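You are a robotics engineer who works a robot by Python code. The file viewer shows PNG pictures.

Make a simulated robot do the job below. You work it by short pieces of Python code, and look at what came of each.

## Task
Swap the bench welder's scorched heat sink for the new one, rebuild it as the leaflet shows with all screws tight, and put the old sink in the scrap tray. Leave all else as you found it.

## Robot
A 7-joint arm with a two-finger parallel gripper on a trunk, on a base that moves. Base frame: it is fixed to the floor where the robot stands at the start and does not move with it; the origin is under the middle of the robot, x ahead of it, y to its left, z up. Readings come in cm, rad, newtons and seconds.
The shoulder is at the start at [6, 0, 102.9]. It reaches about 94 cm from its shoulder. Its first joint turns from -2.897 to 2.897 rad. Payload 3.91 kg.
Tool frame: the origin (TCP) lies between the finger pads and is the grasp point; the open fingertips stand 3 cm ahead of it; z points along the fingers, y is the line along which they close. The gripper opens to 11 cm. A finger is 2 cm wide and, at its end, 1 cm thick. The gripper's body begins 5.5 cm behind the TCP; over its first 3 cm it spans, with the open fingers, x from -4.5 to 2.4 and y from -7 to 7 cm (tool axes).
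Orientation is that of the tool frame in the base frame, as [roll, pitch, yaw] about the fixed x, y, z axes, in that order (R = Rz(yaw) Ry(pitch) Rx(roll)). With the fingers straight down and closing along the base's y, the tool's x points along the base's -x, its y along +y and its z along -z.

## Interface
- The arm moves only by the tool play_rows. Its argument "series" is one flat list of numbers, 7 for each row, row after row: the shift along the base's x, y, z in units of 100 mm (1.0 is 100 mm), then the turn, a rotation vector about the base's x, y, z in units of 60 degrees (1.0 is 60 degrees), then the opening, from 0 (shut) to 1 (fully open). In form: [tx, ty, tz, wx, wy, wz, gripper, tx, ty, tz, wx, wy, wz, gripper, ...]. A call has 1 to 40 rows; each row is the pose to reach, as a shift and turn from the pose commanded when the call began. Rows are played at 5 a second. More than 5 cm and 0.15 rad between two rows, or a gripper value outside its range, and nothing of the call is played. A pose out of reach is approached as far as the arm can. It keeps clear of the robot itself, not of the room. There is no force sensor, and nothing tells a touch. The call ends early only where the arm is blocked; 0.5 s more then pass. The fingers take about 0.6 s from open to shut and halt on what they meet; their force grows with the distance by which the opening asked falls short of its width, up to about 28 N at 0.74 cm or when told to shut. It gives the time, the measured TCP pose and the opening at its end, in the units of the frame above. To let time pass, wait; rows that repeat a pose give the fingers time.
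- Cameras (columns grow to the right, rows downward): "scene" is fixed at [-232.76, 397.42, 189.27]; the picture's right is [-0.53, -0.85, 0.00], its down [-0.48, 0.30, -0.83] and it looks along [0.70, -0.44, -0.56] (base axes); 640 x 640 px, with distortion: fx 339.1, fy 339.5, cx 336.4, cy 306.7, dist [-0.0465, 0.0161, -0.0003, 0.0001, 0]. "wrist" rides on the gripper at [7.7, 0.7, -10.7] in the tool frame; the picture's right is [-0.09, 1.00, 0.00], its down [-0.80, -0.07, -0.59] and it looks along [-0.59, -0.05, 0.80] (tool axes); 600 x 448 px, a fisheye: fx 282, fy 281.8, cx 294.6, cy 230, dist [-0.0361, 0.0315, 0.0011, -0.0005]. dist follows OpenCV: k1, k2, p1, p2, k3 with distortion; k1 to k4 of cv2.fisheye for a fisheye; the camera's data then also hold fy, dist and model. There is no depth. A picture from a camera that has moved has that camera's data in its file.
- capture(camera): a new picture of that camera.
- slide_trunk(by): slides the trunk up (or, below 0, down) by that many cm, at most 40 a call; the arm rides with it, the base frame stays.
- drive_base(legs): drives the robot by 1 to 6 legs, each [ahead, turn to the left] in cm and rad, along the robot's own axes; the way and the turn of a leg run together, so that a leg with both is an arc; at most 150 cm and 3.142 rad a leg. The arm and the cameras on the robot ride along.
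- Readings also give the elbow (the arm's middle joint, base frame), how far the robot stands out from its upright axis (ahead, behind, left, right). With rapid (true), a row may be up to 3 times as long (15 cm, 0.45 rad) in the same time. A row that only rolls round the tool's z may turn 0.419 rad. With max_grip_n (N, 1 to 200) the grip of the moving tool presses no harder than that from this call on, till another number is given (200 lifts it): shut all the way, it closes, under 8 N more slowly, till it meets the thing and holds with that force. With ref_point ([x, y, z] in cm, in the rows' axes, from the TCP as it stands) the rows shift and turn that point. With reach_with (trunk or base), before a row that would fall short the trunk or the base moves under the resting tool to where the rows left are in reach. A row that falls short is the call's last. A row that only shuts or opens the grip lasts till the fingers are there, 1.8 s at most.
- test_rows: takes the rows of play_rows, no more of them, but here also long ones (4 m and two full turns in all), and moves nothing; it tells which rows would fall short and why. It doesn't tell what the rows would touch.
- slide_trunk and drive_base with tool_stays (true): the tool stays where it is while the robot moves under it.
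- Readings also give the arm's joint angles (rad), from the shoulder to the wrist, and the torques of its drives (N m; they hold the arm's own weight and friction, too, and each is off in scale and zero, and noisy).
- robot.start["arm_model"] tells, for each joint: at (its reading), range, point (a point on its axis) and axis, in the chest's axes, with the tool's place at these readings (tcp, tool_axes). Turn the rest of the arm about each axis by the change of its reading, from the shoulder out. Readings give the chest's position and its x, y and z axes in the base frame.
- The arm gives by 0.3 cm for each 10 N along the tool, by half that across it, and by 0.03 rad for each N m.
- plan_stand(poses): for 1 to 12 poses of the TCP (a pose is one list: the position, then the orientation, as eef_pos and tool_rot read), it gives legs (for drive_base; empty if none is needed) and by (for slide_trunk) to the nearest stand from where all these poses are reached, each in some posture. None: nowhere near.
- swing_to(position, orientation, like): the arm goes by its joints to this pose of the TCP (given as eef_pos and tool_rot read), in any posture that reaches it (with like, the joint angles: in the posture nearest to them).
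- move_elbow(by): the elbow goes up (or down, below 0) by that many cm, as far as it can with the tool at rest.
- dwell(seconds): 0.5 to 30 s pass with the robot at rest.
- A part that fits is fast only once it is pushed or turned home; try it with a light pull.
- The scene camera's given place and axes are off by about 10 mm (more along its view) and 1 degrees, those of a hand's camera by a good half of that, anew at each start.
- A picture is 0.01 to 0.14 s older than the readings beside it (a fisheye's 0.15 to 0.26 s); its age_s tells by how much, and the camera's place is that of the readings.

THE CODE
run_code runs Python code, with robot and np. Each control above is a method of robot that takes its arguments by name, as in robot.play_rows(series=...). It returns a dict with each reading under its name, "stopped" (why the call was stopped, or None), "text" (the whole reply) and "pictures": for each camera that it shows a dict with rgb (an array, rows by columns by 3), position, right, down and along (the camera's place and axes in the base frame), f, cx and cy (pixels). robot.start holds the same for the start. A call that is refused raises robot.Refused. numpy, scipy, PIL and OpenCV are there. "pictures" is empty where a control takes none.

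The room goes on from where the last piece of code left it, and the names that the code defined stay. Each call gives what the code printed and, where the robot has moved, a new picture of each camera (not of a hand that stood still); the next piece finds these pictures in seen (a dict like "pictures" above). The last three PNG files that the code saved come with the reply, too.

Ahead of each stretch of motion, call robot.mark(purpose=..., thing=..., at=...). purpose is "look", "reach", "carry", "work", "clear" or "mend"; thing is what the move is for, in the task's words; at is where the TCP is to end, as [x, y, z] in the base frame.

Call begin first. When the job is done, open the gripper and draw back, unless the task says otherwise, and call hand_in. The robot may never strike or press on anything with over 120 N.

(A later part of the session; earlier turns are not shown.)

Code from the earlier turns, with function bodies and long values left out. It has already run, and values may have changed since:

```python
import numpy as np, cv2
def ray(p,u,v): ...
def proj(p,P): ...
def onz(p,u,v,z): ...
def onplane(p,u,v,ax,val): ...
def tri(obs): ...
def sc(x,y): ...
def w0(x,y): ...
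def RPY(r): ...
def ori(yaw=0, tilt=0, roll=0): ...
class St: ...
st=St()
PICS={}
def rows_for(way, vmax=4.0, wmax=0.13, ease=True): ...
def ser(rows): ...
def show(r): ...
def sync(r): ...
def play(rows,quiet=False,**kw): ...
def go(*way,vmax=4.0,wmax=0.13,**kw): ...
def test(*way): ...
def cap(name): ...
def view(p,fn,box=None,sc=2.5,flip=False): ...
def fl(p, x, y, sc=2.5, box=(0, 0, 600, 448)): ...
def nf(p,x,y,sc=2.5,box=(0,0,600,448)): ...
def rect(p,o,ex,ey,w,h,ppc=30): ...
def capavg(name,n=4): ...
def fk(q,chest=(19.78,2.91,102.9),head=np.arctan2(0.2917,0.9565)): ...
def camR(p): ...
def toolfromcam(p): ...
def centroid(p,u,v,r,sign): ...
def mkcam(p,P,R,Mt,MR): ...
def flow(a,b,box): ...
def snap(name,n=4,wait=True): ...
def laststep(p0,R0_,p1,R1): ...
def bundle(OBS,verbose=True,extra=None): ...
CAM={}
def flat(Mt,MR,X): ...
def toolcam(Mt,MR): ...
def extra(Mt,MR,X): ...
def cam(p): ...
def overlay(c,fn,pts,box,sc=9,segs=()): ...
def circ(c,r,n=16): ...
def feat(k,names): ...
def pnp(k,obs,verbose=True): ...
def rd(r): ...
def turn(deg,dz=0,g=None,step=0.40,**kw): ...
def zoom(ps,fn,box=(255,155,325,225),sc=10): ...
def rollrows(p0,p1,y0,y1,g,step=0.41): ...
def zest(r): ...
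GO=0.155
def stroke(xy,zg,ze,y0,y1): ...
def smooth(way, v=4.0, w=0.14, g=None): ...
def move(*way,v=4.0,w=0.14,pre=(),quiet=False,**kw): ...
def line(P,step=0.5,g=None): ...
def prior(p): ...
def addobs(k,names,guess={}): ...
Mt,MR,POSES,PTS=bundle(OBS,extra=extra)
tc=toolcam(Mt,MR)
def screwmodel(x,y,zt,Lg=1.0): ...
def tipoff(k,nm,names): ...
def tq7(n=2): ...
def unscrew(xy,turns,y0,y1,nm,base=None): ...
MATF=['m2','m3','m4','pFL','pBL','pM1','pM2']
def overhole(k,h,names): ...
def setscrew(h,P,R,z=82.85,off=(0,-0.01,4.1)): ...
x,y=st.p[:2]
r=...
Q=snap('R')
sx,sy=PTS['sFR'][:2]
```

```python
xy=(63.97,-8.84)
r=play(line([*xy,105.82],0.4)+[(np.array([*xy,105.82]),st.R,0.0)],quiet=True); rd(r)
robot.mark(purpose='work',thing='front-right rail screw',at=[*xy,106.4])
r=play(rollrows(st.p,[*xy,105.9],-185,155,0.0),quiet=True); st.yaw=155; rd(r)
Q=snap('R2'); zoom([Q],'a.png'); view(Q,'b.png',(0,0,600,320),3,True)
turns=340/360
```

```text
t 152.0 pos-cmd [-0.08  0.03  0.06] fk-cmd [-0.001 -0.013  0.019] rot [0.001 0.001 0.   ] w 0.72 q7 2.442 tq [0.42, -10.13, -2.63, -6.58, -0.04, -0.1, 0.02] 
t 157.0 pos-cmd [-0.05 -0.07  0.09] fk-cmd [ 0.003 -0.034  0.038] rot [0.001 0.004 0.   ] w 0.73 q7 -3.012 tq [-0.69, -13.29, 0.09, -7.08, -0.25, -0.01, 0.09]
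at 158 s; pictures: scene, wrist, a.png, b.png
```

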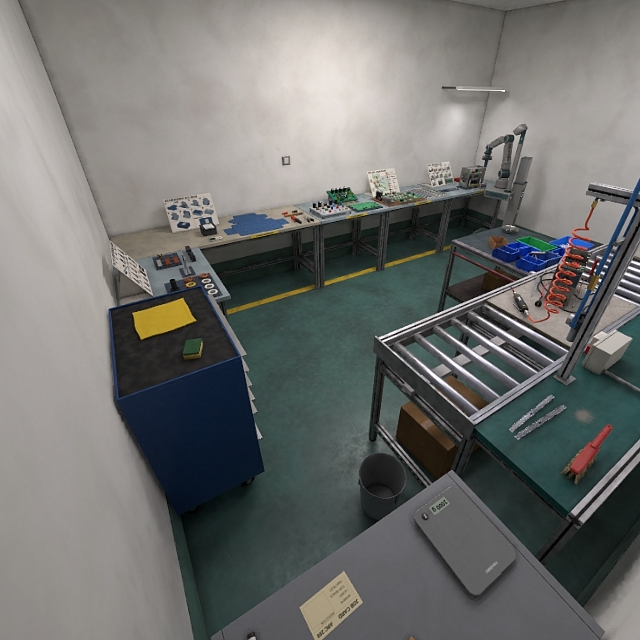

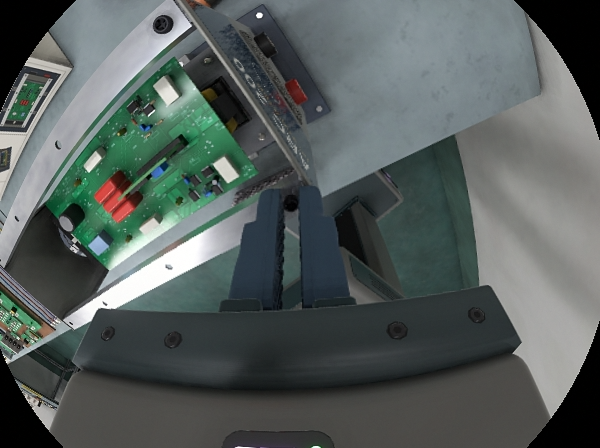

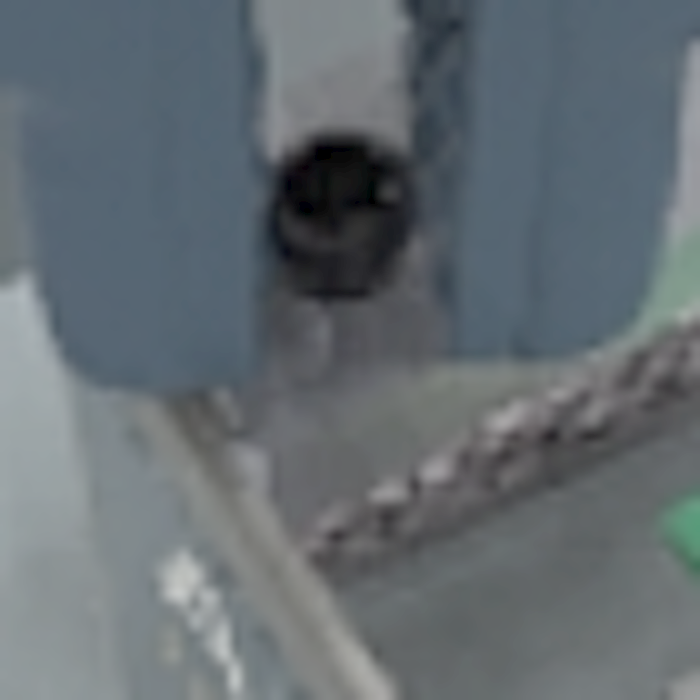

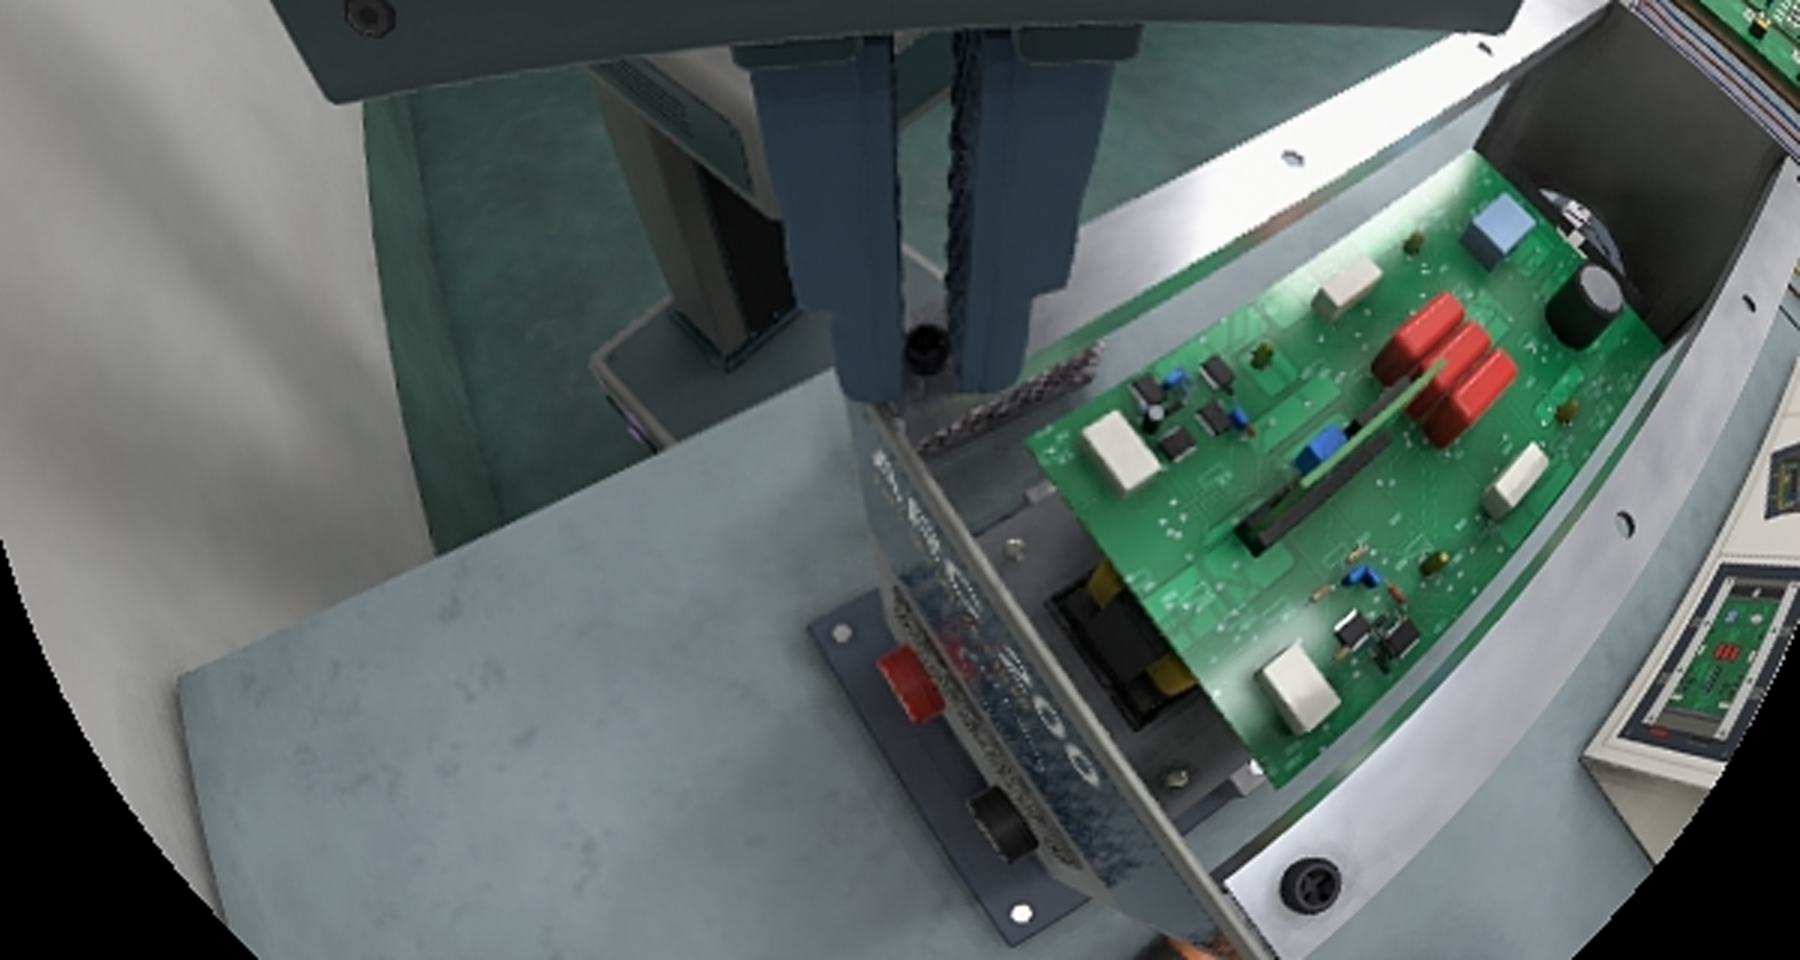

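```python
def unscrew(xy,turns,y0,y1,nm,base=None):
    ps=[]
    while turns<7.9:
        zg=105.80+0.07*turns; turns+=(y1-y0)/360
        pull=0.2 if turns>5.5 else 0
        r=stroke(xy,zg,zg+0.07+pull,y0,y1)
        if not pull: base=np.array(r['joint torques']); continue
        ps.append(snap(nm+'%d'%len(ps)));rd(st.last)
        tq=(np.array(r['joint torques'])+st.last['joint torques'])/2
        print('turns',turns,'dtq',tq-base)
        if (tq-base)[1]+(tq-base)[3]>-2.2: break
    zoom(ps,'a.png',sc=8); return turns
turns=unscrew(xy,turns,-198,152,'R3')
```

```text
t 167.1 pos-cmd [-0.13   0.07   0.124] fk-cmd [0.01  0.019 0.103] rot [-0.001  0.002  0.004] w 0.75 q7 -3.014 tq [0.17, -13.23, 0.14, -7.06, -0.08, -0.06, 0.05] 
t 174.9 pos-cmd [ 0.1   -0.04   0.136] fk-cmd [ 0.011 -0.     0.082] rot [0.005 0.002 0.005] w 0.74 q7 -3.016 tq [1.08, -13.74, -0.68, -7.02, -0.36, 0.06, 0.03] 
t 182.5 pos-cmd [-0.1    0.1    0.168] fk-cmd [-0.048 -0.037  0.029] rot [-0.     0.003  0.005] w 0.75 q7 -3.014 tq [0.16, -13.51, 0.17, -6.98, 0.01, 0.03, 0.05] 
t 190.3 pos-cmd [-0.17  0.    0.02] fk-cmd [-0.038  0.029  0.06 ] rot [0.003 0.004 0.005] w 0.76 q7 -3.014 tq [0.69, -13.9, -0.65, -6.33, -0.39, -0.03, 0.05] 
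t 198.2 pos-cmd [-0.06   0.12   0.142] fk-cmd [-0.014  0.041  0.069] rot [-0.003  0.006  0.003] w 0.75 q7 -3.007 tq [-0.13, -13.13, 0.24, -7.39, 0.02, -0.01, 0.05] 
t 198.7 pos-cmd [-0.06   0.11   0.132] fk-cmd [-0.002  0.075  0.069] rot [-0.005  0.005 -0.002] w 0.75 q7 -3.004 tq [-0.38, -13.41, 0.06, -7.05, -0.04, -0.13, 0.09] 
turns 5.805555555555555 dtq [-0.945  0.63   0.8   -0.89   0.38  -0.04   0.02 ]
at 199 s; pictures: scene, wrist, a.png
```

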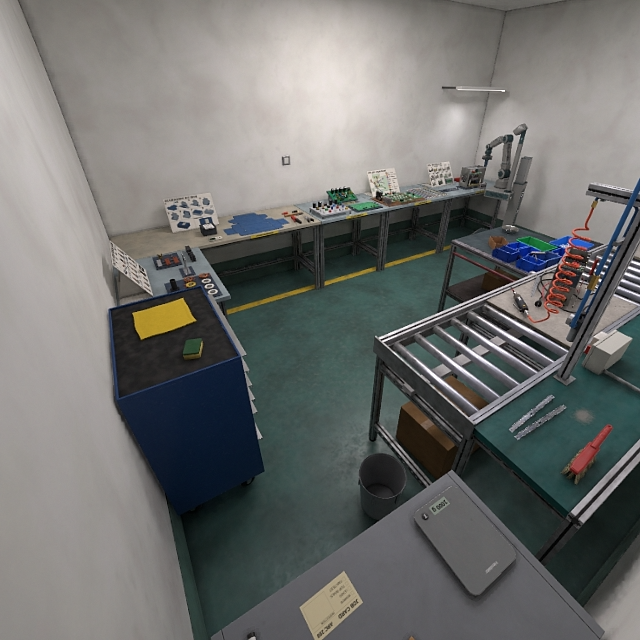

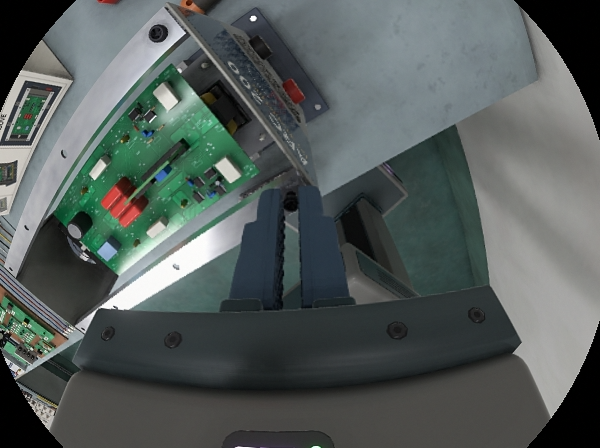

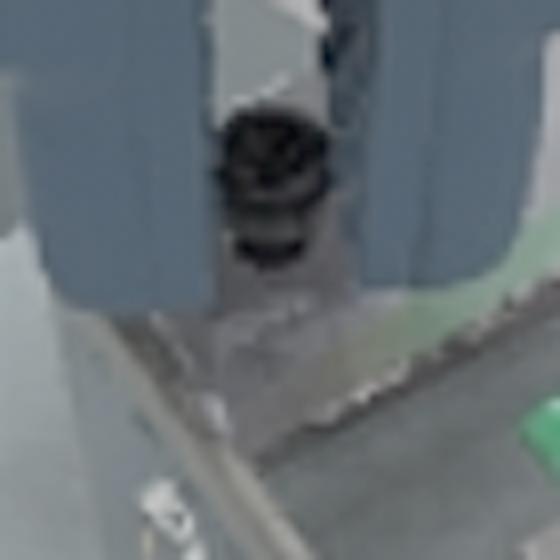

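```python
TIP=np.array([-0.06,0.02,4.2])
def overhole(k,h,names):
    p=snap(k); rd(st.last)
    P,R=pnp(k,feat(k,[n for n in names if n!=h]))
    print('tip',P+R.apply(TIP),'hole',PTS[h])
    t=dict(tc);t['rgb']=p['rgb']
    overlay(t,'a.png',[circ([TIP[0],TIP[1],2.72],0.39),circ(TIP,0.2),R.inv().apply(circ(PTS[h],0.23)-P)],(265,160,320,225),16)
    return P,R
robot.mark(purpose='carry',thing='front-right rail screw, to the holder bar',at=[67.1,41.38,82.85])
r=move(([64,-7,110.5],148),([66.5,38,109],50),([67.07,41.39,86.5],11),([67.07,41.39,83.7],10),pre=line(st.p+[0,0,1.5],0.5))
P,R=overhole('M5','m3',['m4','pFL','pBL','pM1','pM2'])
```

```text
t 204.0 pos-cmd [-0.03  0.    0.18] fk-cmd [-0.023  0.019  0.011] rot [ 0.007  0.    -0.001] w 0.75 q7 0.527 tq [0.19, -25.88, 0.38, -5.51, -0.03, -0.11, 0.05] 
   q [-0.438, 0.766, -0.017, 1.639, 0.026, 0.733, 0.527] elbow [47.12, 24.04, 127.5] chest z 102.88
t 204.5 pos-cmd [-0.04 -0.02  0.21] fk-cmd [ 0.047 -0.066  0.121] rot [0.007 0.    0.001] w 0.75 q7 0.525 tq [-0.11, -25.84, 0.5, -5.99, 0.0, 0.01, 0.06] 
M5 tcp [67.128 41.282 83.767] -cmd [ 0.058 -0.108  0.067] [0.007 0.001 0.   ] res {'m4': [-0.0, -0.1], 'pFL': [0.1, -0.0], 'pBL': [0.0, -0.0], 'pM1': [0.1, 0.3], 'pM2': [-0.1, -0.1]}
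tip [67.18  41.343 79.568] hole [67.142 41.36  79.212]
at 204 s; pictures: scene, wrist, a.png
```

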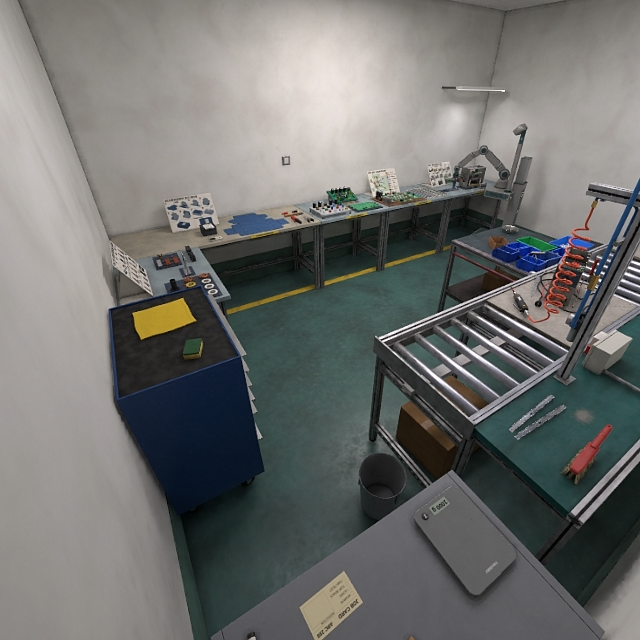

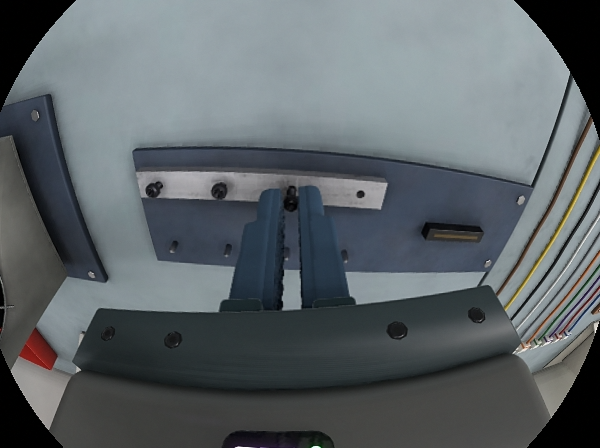

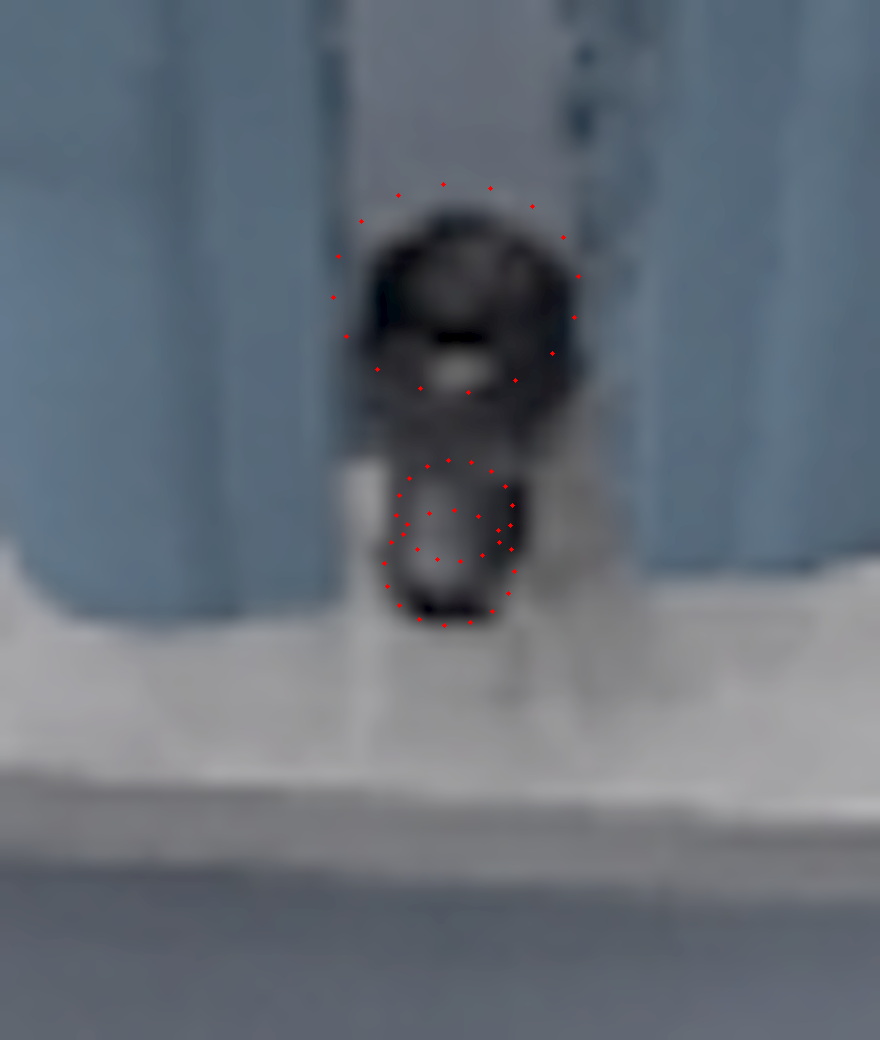

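```python
def setscrew(h,P,R,off):
    b=np.array(st.last['joint torques'])
    d=PTS[h]-(P+R.apply(off));tx,ty=st.p[0]+d[0],st.p[1]+d[1]
    z0=st.p[2]+d[2]
    r=play([(np.array([tx,ty,zz]),st.R,0.) for zz in (z0+0.15,z0,z0-0.15,z0-0.3)],quiet=True); rd(r)
    dt=np.array(r['joint torques'])-b; print('dtq',dt)
    if dt[1]+dt[3]>2.2: return False
    r=play(line([tx,ty,z0-0.5],0.25),quiet=True); rd(r); return True
ok=setscrew('m3',P,R,[-0.01,0.01,4.27])
if ok:
    robot.mark(purpose='reach',thing='rear-right rail screw',at=[74.9,-8.8,105.8])
    r=move(([67.5,38,109],-50),([74.9,-8.8,109.5],-170),([74.9,-8.8,106.5],-190),pre=[(st.p.copy(),st.R,GO)]+line(st.p+[0,0,1.5],0.75,GO))
    Q=snap('S'); rd(st.last); cQ=cam(Q)
    u,v=centroid(Q,291,197,9,-1); print(onz(cQ,u,v,102.86))
    sx,sy=onz(cQ,u,v,102.86)[:2]
    overlay(cQ,'a.png',[circ([sx,sy,102.72],0.39),circ([sx,sy,103.02],0.39)],(250,150,340,230),12)
    view(Q,'b.png',(0,0,600,320),3,True)
```

```text
t 205.5 pos-cmd [-0.05   0.045  0.076] fk-cmd [ 0.051 -0.097  0.098] rot [0.007 0.    0.001] w 0.75 q7 0.525 tq [-0.39, -25.05, 0.25, -5.8, 0.01, -0.09, 0.04] 
dtq [-0.28  0.79 -0.25  0.19  0.01 -0.1  -0.02]
t 206.0 pos-cmd [-0.12  -0.055  0.136] fk-cmd [0.018 0.018 0.073] rot [0.007 0.    0.001] w 0.75 q7 0.525 tq [-0.27, -25.49, 0.14, -5.73, -0.01, -0.1, 0.04] 
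t 212.5 pos-cmd [-0.14  0.1   0.17] fk-cmd [0.022 0.05  0.167] rot [ 0.     0.005 -0.   ] w 1.73 q7 2.714 tq [0.38, -18.1, -2.69, -7.19, -0.09, -0.01, 0.02] 
   q [-0.077, 0.513, -0.906, 1.581, 0.417, 1.257, 2.714] elbow [45.83, 9.13, 134.92] chest z 102.89
t 213.0 pos-cmd [-0.14  0.11  0.16] fk-cmd [-0.     0.018  0.167] rot [-0.001  0.006  0.002] w 1.73 q7 2.712 tq [-0.14, -18.79, -2.65, -6.89, -0.04, -0.04, 0.01] 
[ 74.91   -8.707 102.86 ]
at 213 s; pictures: scene, wrist, a.png, b.png
```

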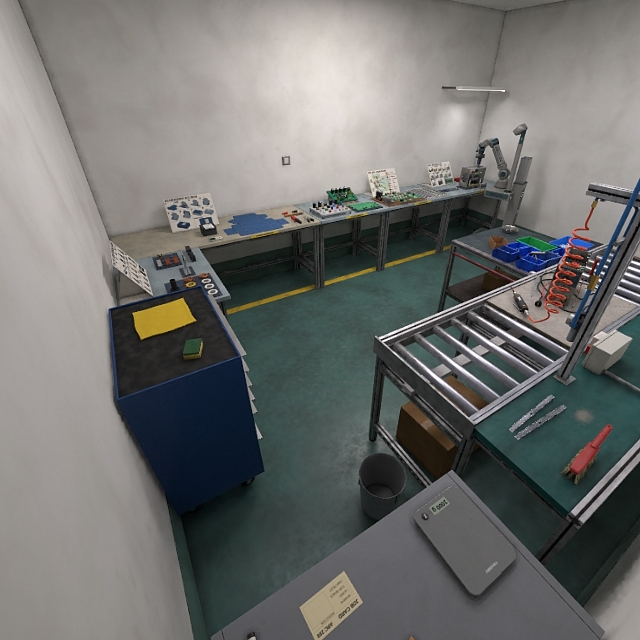

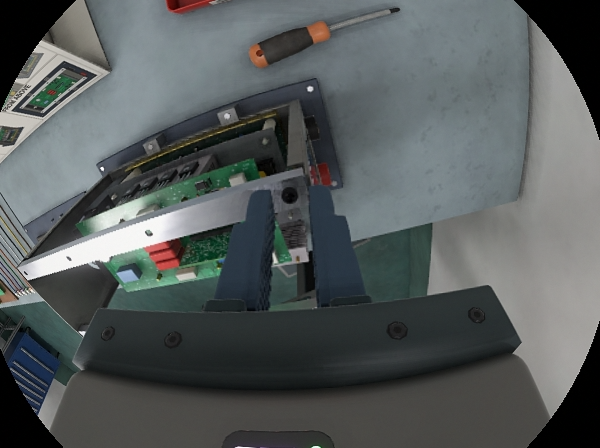

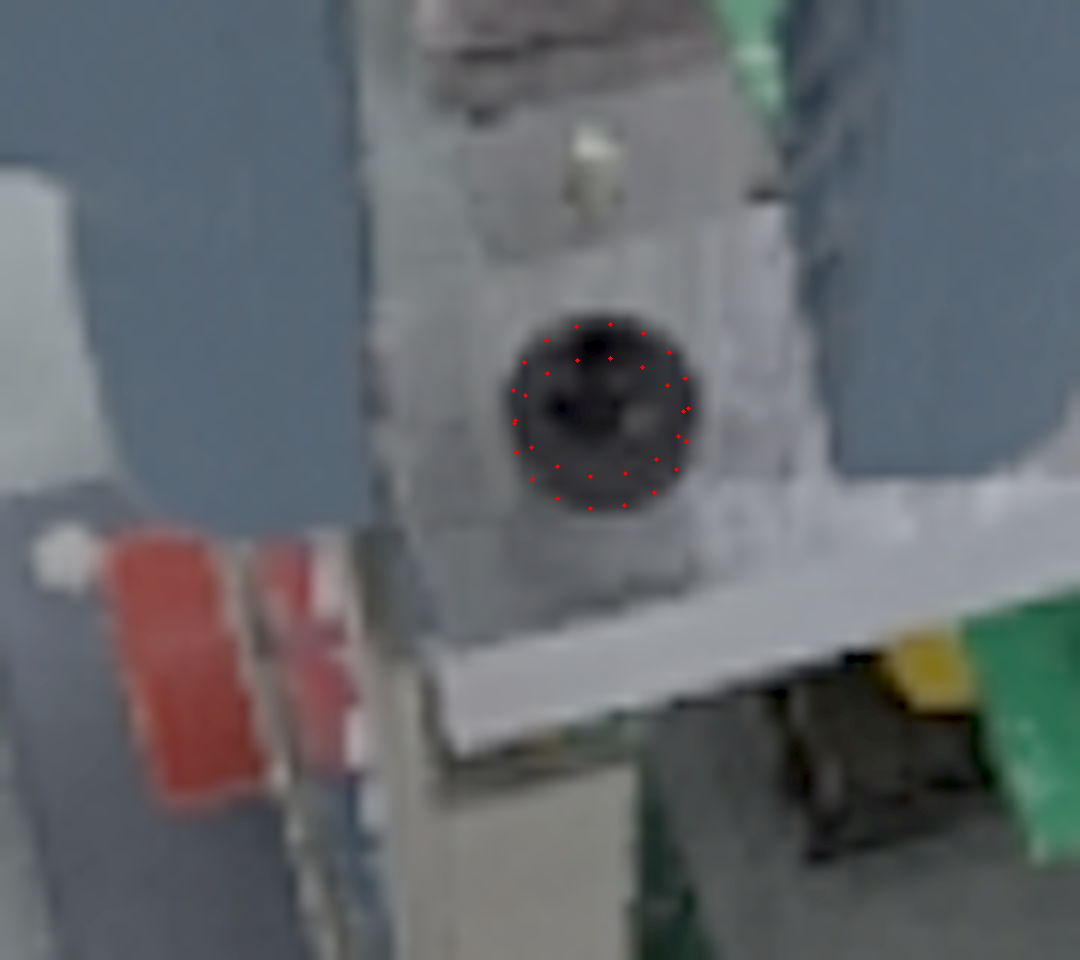

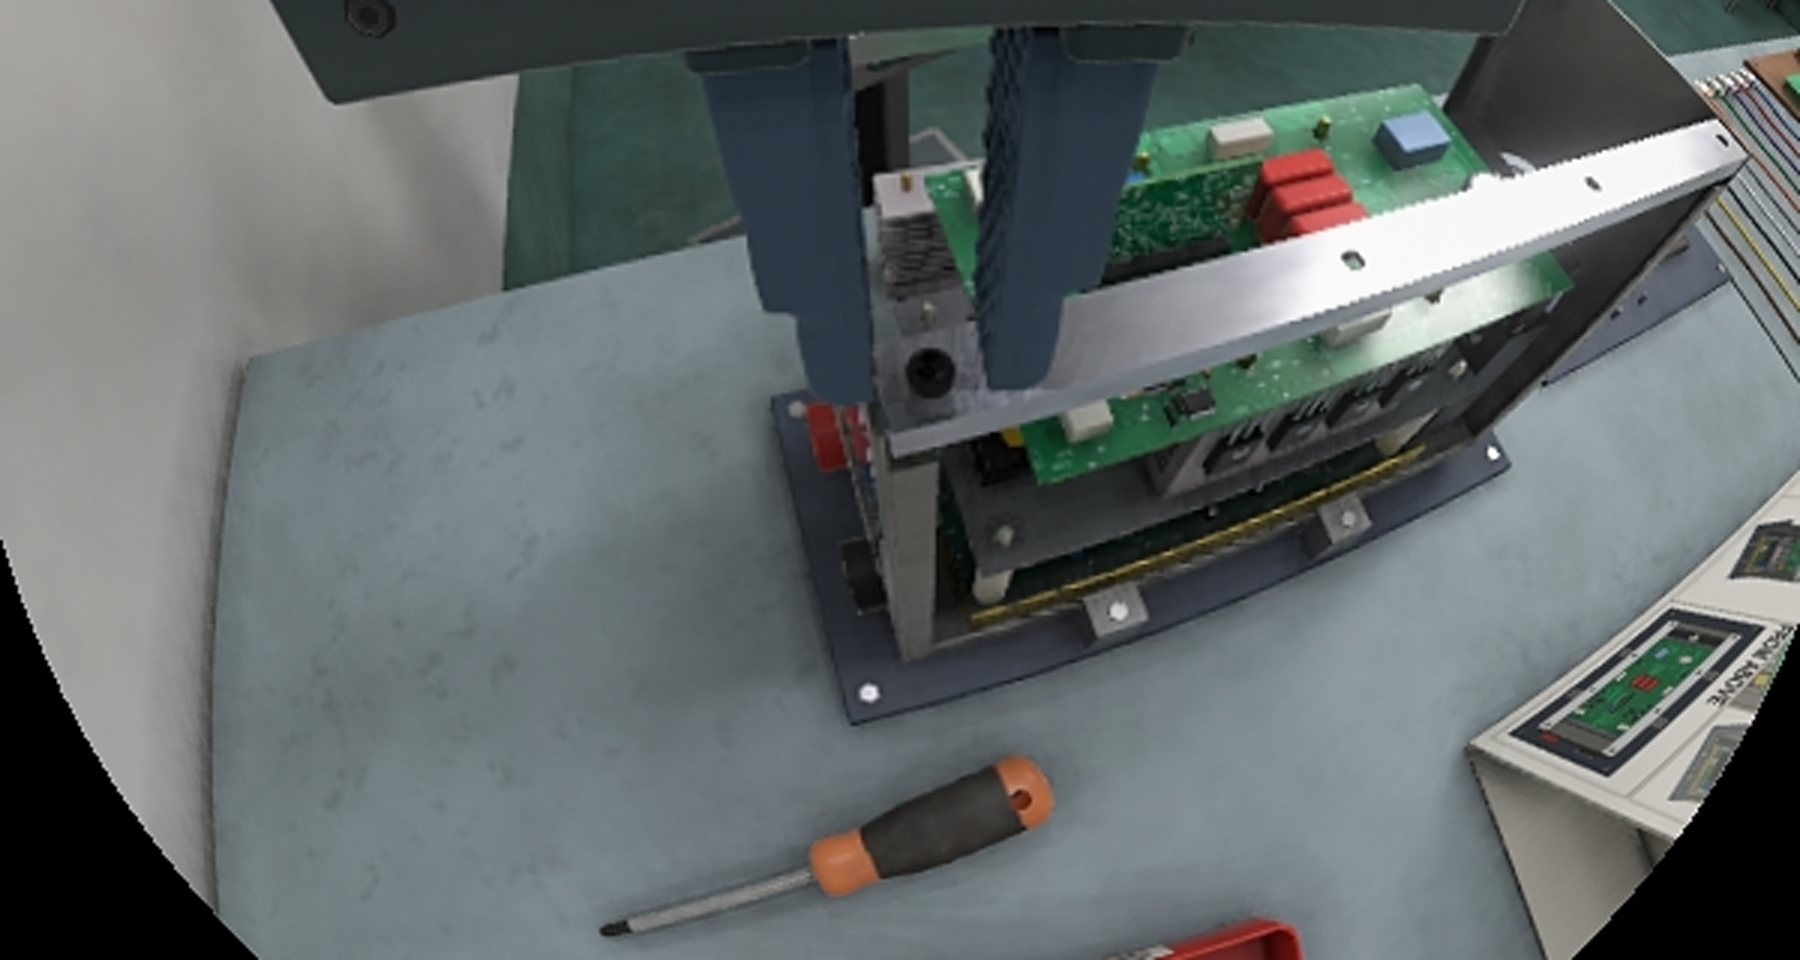

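```python
xy=(74.92,-8.77)
r=play(line([*xy,105.75],0.4)+[(np.array([*xy,105.75]),st.R,0.0)],quiet=True); rd(r)
robot.mark(purpose='work',thing='rear-right rail screw',at=[*xy,106.4])
r=play(rollrows(st.p,[*xy,105.85],-190,158,0.0),quiet=True); st.yaw=158; rd(r)
turns=348/360
turns=unscrew(xy,turns,-192,158,'S3')
```

```text
t 214.3 pos-cmd [-0.11  0.06  0.2 ] fk-cmd [-0.01   0.013  0.113] rot [0.    0.004 0.005] w 0.74 q7 2.707 tq [0.65, -18.35, -3.1, -6.65, -0.19, -0.1, 0.04] 
t 217.7 pos-cmd [-0.01  0.15  0.05] fk-cmd [0.036 0.043 0.099] rot [0.001 0.006 0.007] w 0.74 q7 -2.932 tq [1.27, -19.94, 0.54, -7.49, -0.48, -0.49, 0.04] 
t 225.5 pos-cmd [0.    0.1   0.182] fk-cmd [-0.049  0.023  0.108] rot [-0.002 -0.     0.008] w 0.77 q7 -2.937 tq [1.15, -19.87, 0.26, -6.9, -0.29, 0.06, 0.06] 
t 233.3 pos-cmd [-0.01   0.09   0.164] fk-cmd [-0.028  0.038  0.115] rot [0.001 0.001 0.008] w 0.76 q7 -2.939 tq [0.94, -19.53, 0.14, -6.86, -0.23, 0.08, 0.1] 
t 241.1 pos-cmd [-0.01   0.24   0.046] fk-cmd [-0.001  0.137  0.047] rot [-0.001  0.002  0.006] w 0.75 q7 -2.936 tq [0.66, -19.99, 0.3, -6.45, -0.23, 0.05, 0.06] 
t 248.9 pos-cmd [-0.02  -0.09   0.208] fk-cmd [-0.028  0.079  0.137] rot [-0.001  0.002  0.008] w 0.77 q7 -2.937 tq [1.14, -19.31, 0.23, -7.02, -0.23, 0.09, 0.03] 
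t 256.7 pos-cmd [-0.16 -0.01  0.12] fk-cmd [-0.061  0.094  0.042] rot [0.001 0.003 0.004] w 0.75 q7 -2.936 tq [0.2, -19.48, 1.41, -7.2, 0.01, -0.03, 0.02] 
t 257.2 pos-cmd [-0.16 -0.01  0.11] fk-cmd [-0.072  0.05   0.038] rot [0.001 0.007 0.001] w 0.75 q7 -2.932 tq [0.04, -19.63, 1.18, -7.24, -0.01, -0.05, 0.07] 
turns 5.8277777777777775 dtq [-1.02  -0.245  1.065 -0.2    0.23  -0.13   0.015]
at 257 s; pictures: scene, wrist, a.png
```

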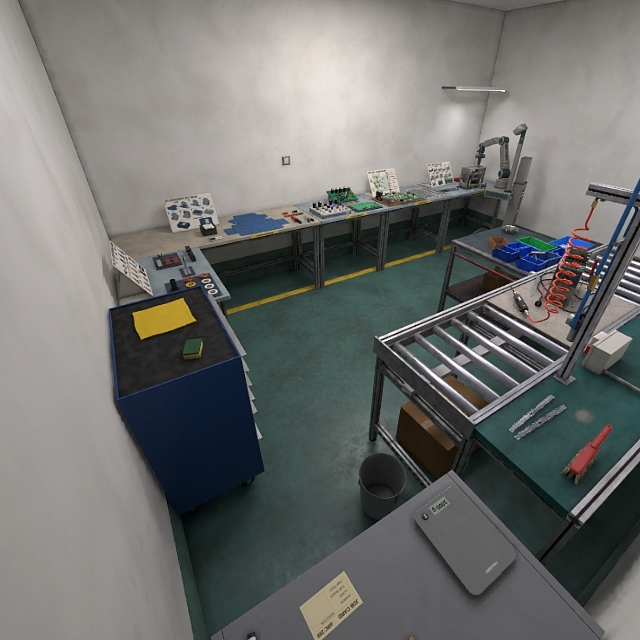

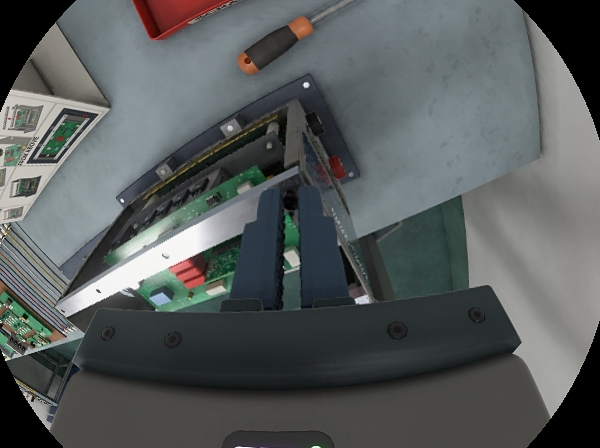

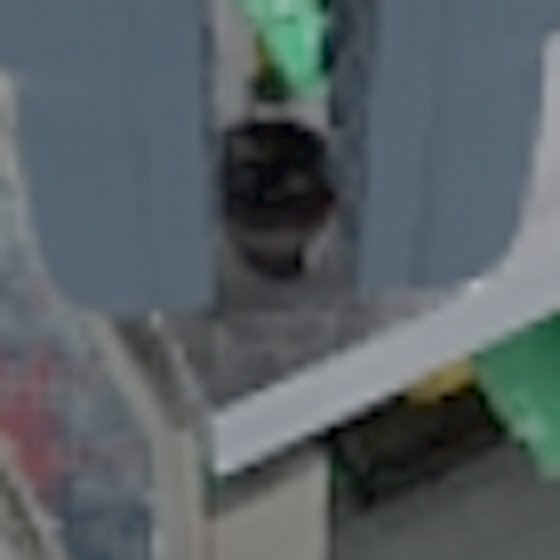

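```python
robot.mark(purpose='carry',thing='rear-right rail screw, to the holder bar',at=[67.1,45.38,82.95])
r=move(([74.7,-7,110.5],154),([67.5,42,109],50),([67.1,45.42,86.5],11),([67.1,45.42,83.8],10),pre=line(st.p+[0,0,1.5],0.5))
TIP=np.array([0.02,0.01,4.33])
P,R=overhole('M6','m4',['pFL','pBL','pM1','pM2'])
```

```text
t 262.4 pos-cmd [-0.11  0.01  0.05] fk-cmd [-0.114  0.053  0.047] rot [0.001 0.002 0.   ] w 0.73 q7 0.641 tq [-0.05, -26.6, 0.67, -5.47, -0.08, -0.07, -0.02] 
   q [-0.442, 0.822, 0.058, 1.518, -0.056, 0.803, 0.641] elbow [47.67, 25.12, 126.16] chest z 102.84
t 262.9 pos-cmd [-0.1   0.03  0.04] fk-cmd [-0.083  0.082  0.075] rot [0.001 0.002 0.002] w 0.75 q7 0.641 tq [-0.37, -26.28, 0.7, -6.36, 0.03, -0.04, 0.04] 
M6 tcp [67.087 45.384 83.908] -cmd [-0.013 -0.036  0.108] [0.002 0.    0.   ] res {'pBL': [-0.1, 0.0], 'pM1': [0.1, 0.3], 'pM2': [-0.1, -0.1]}
tip [67.065 45.397 79.578] hole [67.116 45.343 79.224]
at 263 s; pictures: scene, wrist, a.png
```

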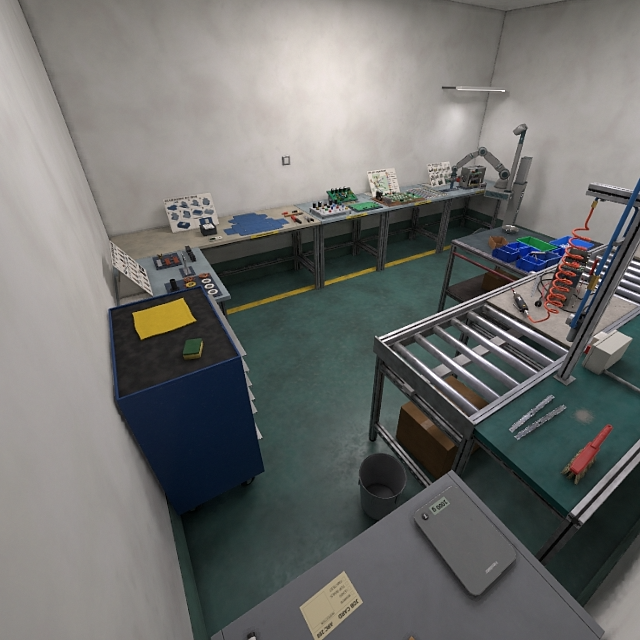

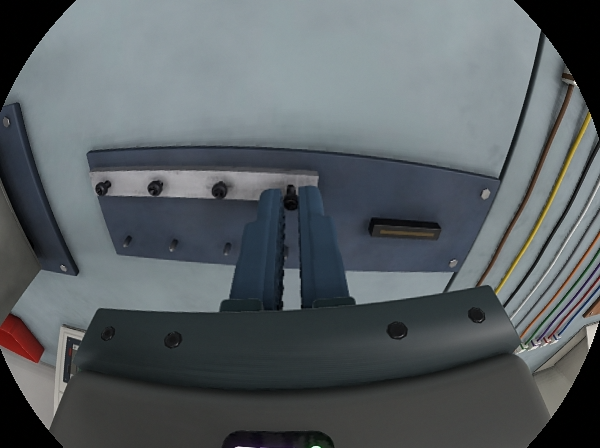

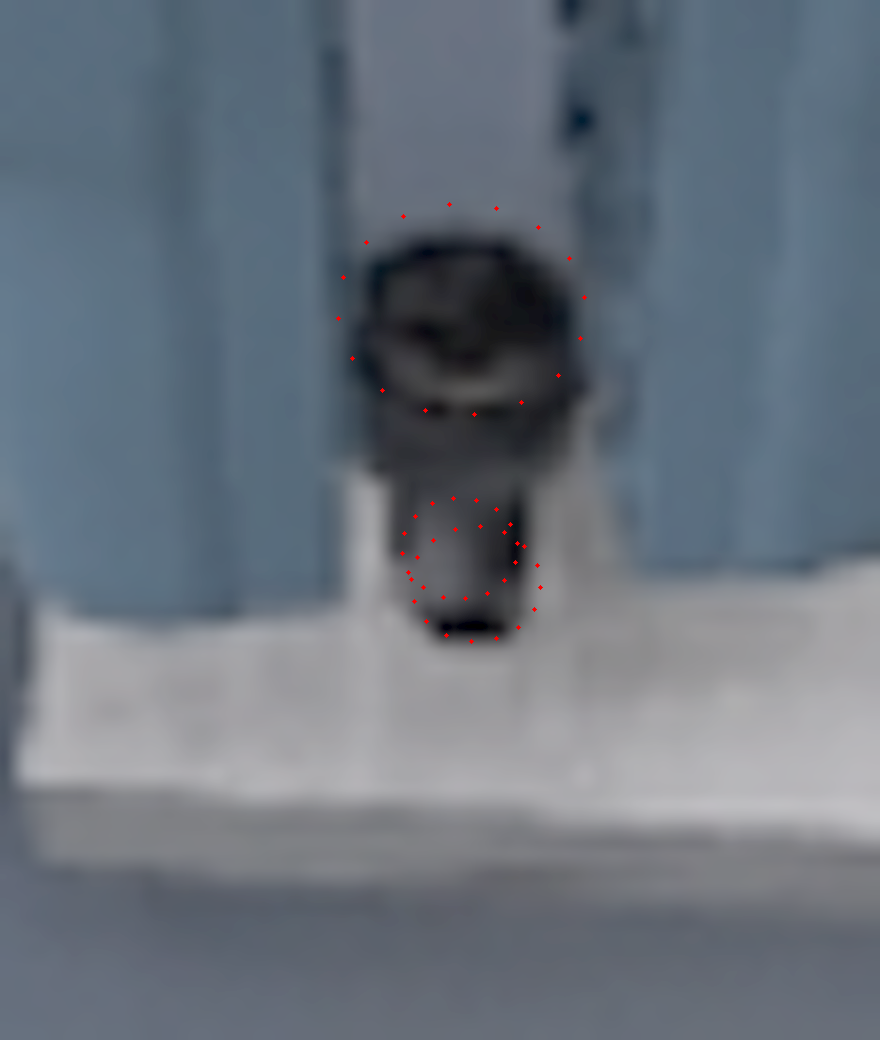

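```python
ok=setscrew('m4',P,R,[0.03,0.02,4.35])
if ok:
    robot.mark(purpose='reach',thing='front rail',at=[63.87,5.9,105.1])
    r=move(([66,42,109],-30,0.3),([64,10,111],-85,0.36),([63.87,5.9,109],-90,0.36),pre=[(st.p.copy(),st.R,GO)]+line(st.p+[0,0,1.5],0.75,GO))
    Q=snap('T'); rd(st.last); view(Q,'b.png',(0,0,600,320),3,True)
```

```text
t 264.0 pos-cmd [-0.003  0.112  0.034] fk-cmd [-0.026  0.077  0.066] rot [0.001 0.002 0.002] w 0.75 q7 0.639 tq [-0.52, -26.86, 0.41, -5.82, -0.03, -0.07, 0.1] 
dtq [-0.15 -0.58 -0.29  0.54 -0.06 -0.03  0.06]
t 264.4 pos-cmd [-0.003 -0.008  0.214] fk-cmd [ 0.004 -0.009  0.033] rot [0.001 0.002 0.002] w 0.75 q7 0.637 tq [0.54, -26.87, 0.67, -6.49, -0.02, -0.12, 0.02] 
t 269.1 pos-cmd [-0.01  0.01  0.09] fk-cmd [-0.007  0.006 -0.018] rot [ 0.002  0.002 -0.003] w 3.9 q7 1.585 tq [-0.72, -11.4, 0.39, -7.27, -0.1, -0.11, 0.1] 
   q [-0.192, 0.037, -0.469, 1.969, 0.021, 1.141, 1.585] elbow [30.5, 5.29, 140.62] chest z 102.84
t 269.6 pos-cmd [-0.01  0.01  0.07] fk-cmd [ 0.013  0.007 -0.019] rot [-0.    -0.001 -0.003] w 3.9 q7 1.585 tq [-0.25, -10.94, 0.25, -7.42, -0.06, -0.06, 0.04]
at 270 s; pictures: scene, wrist, b.png
```

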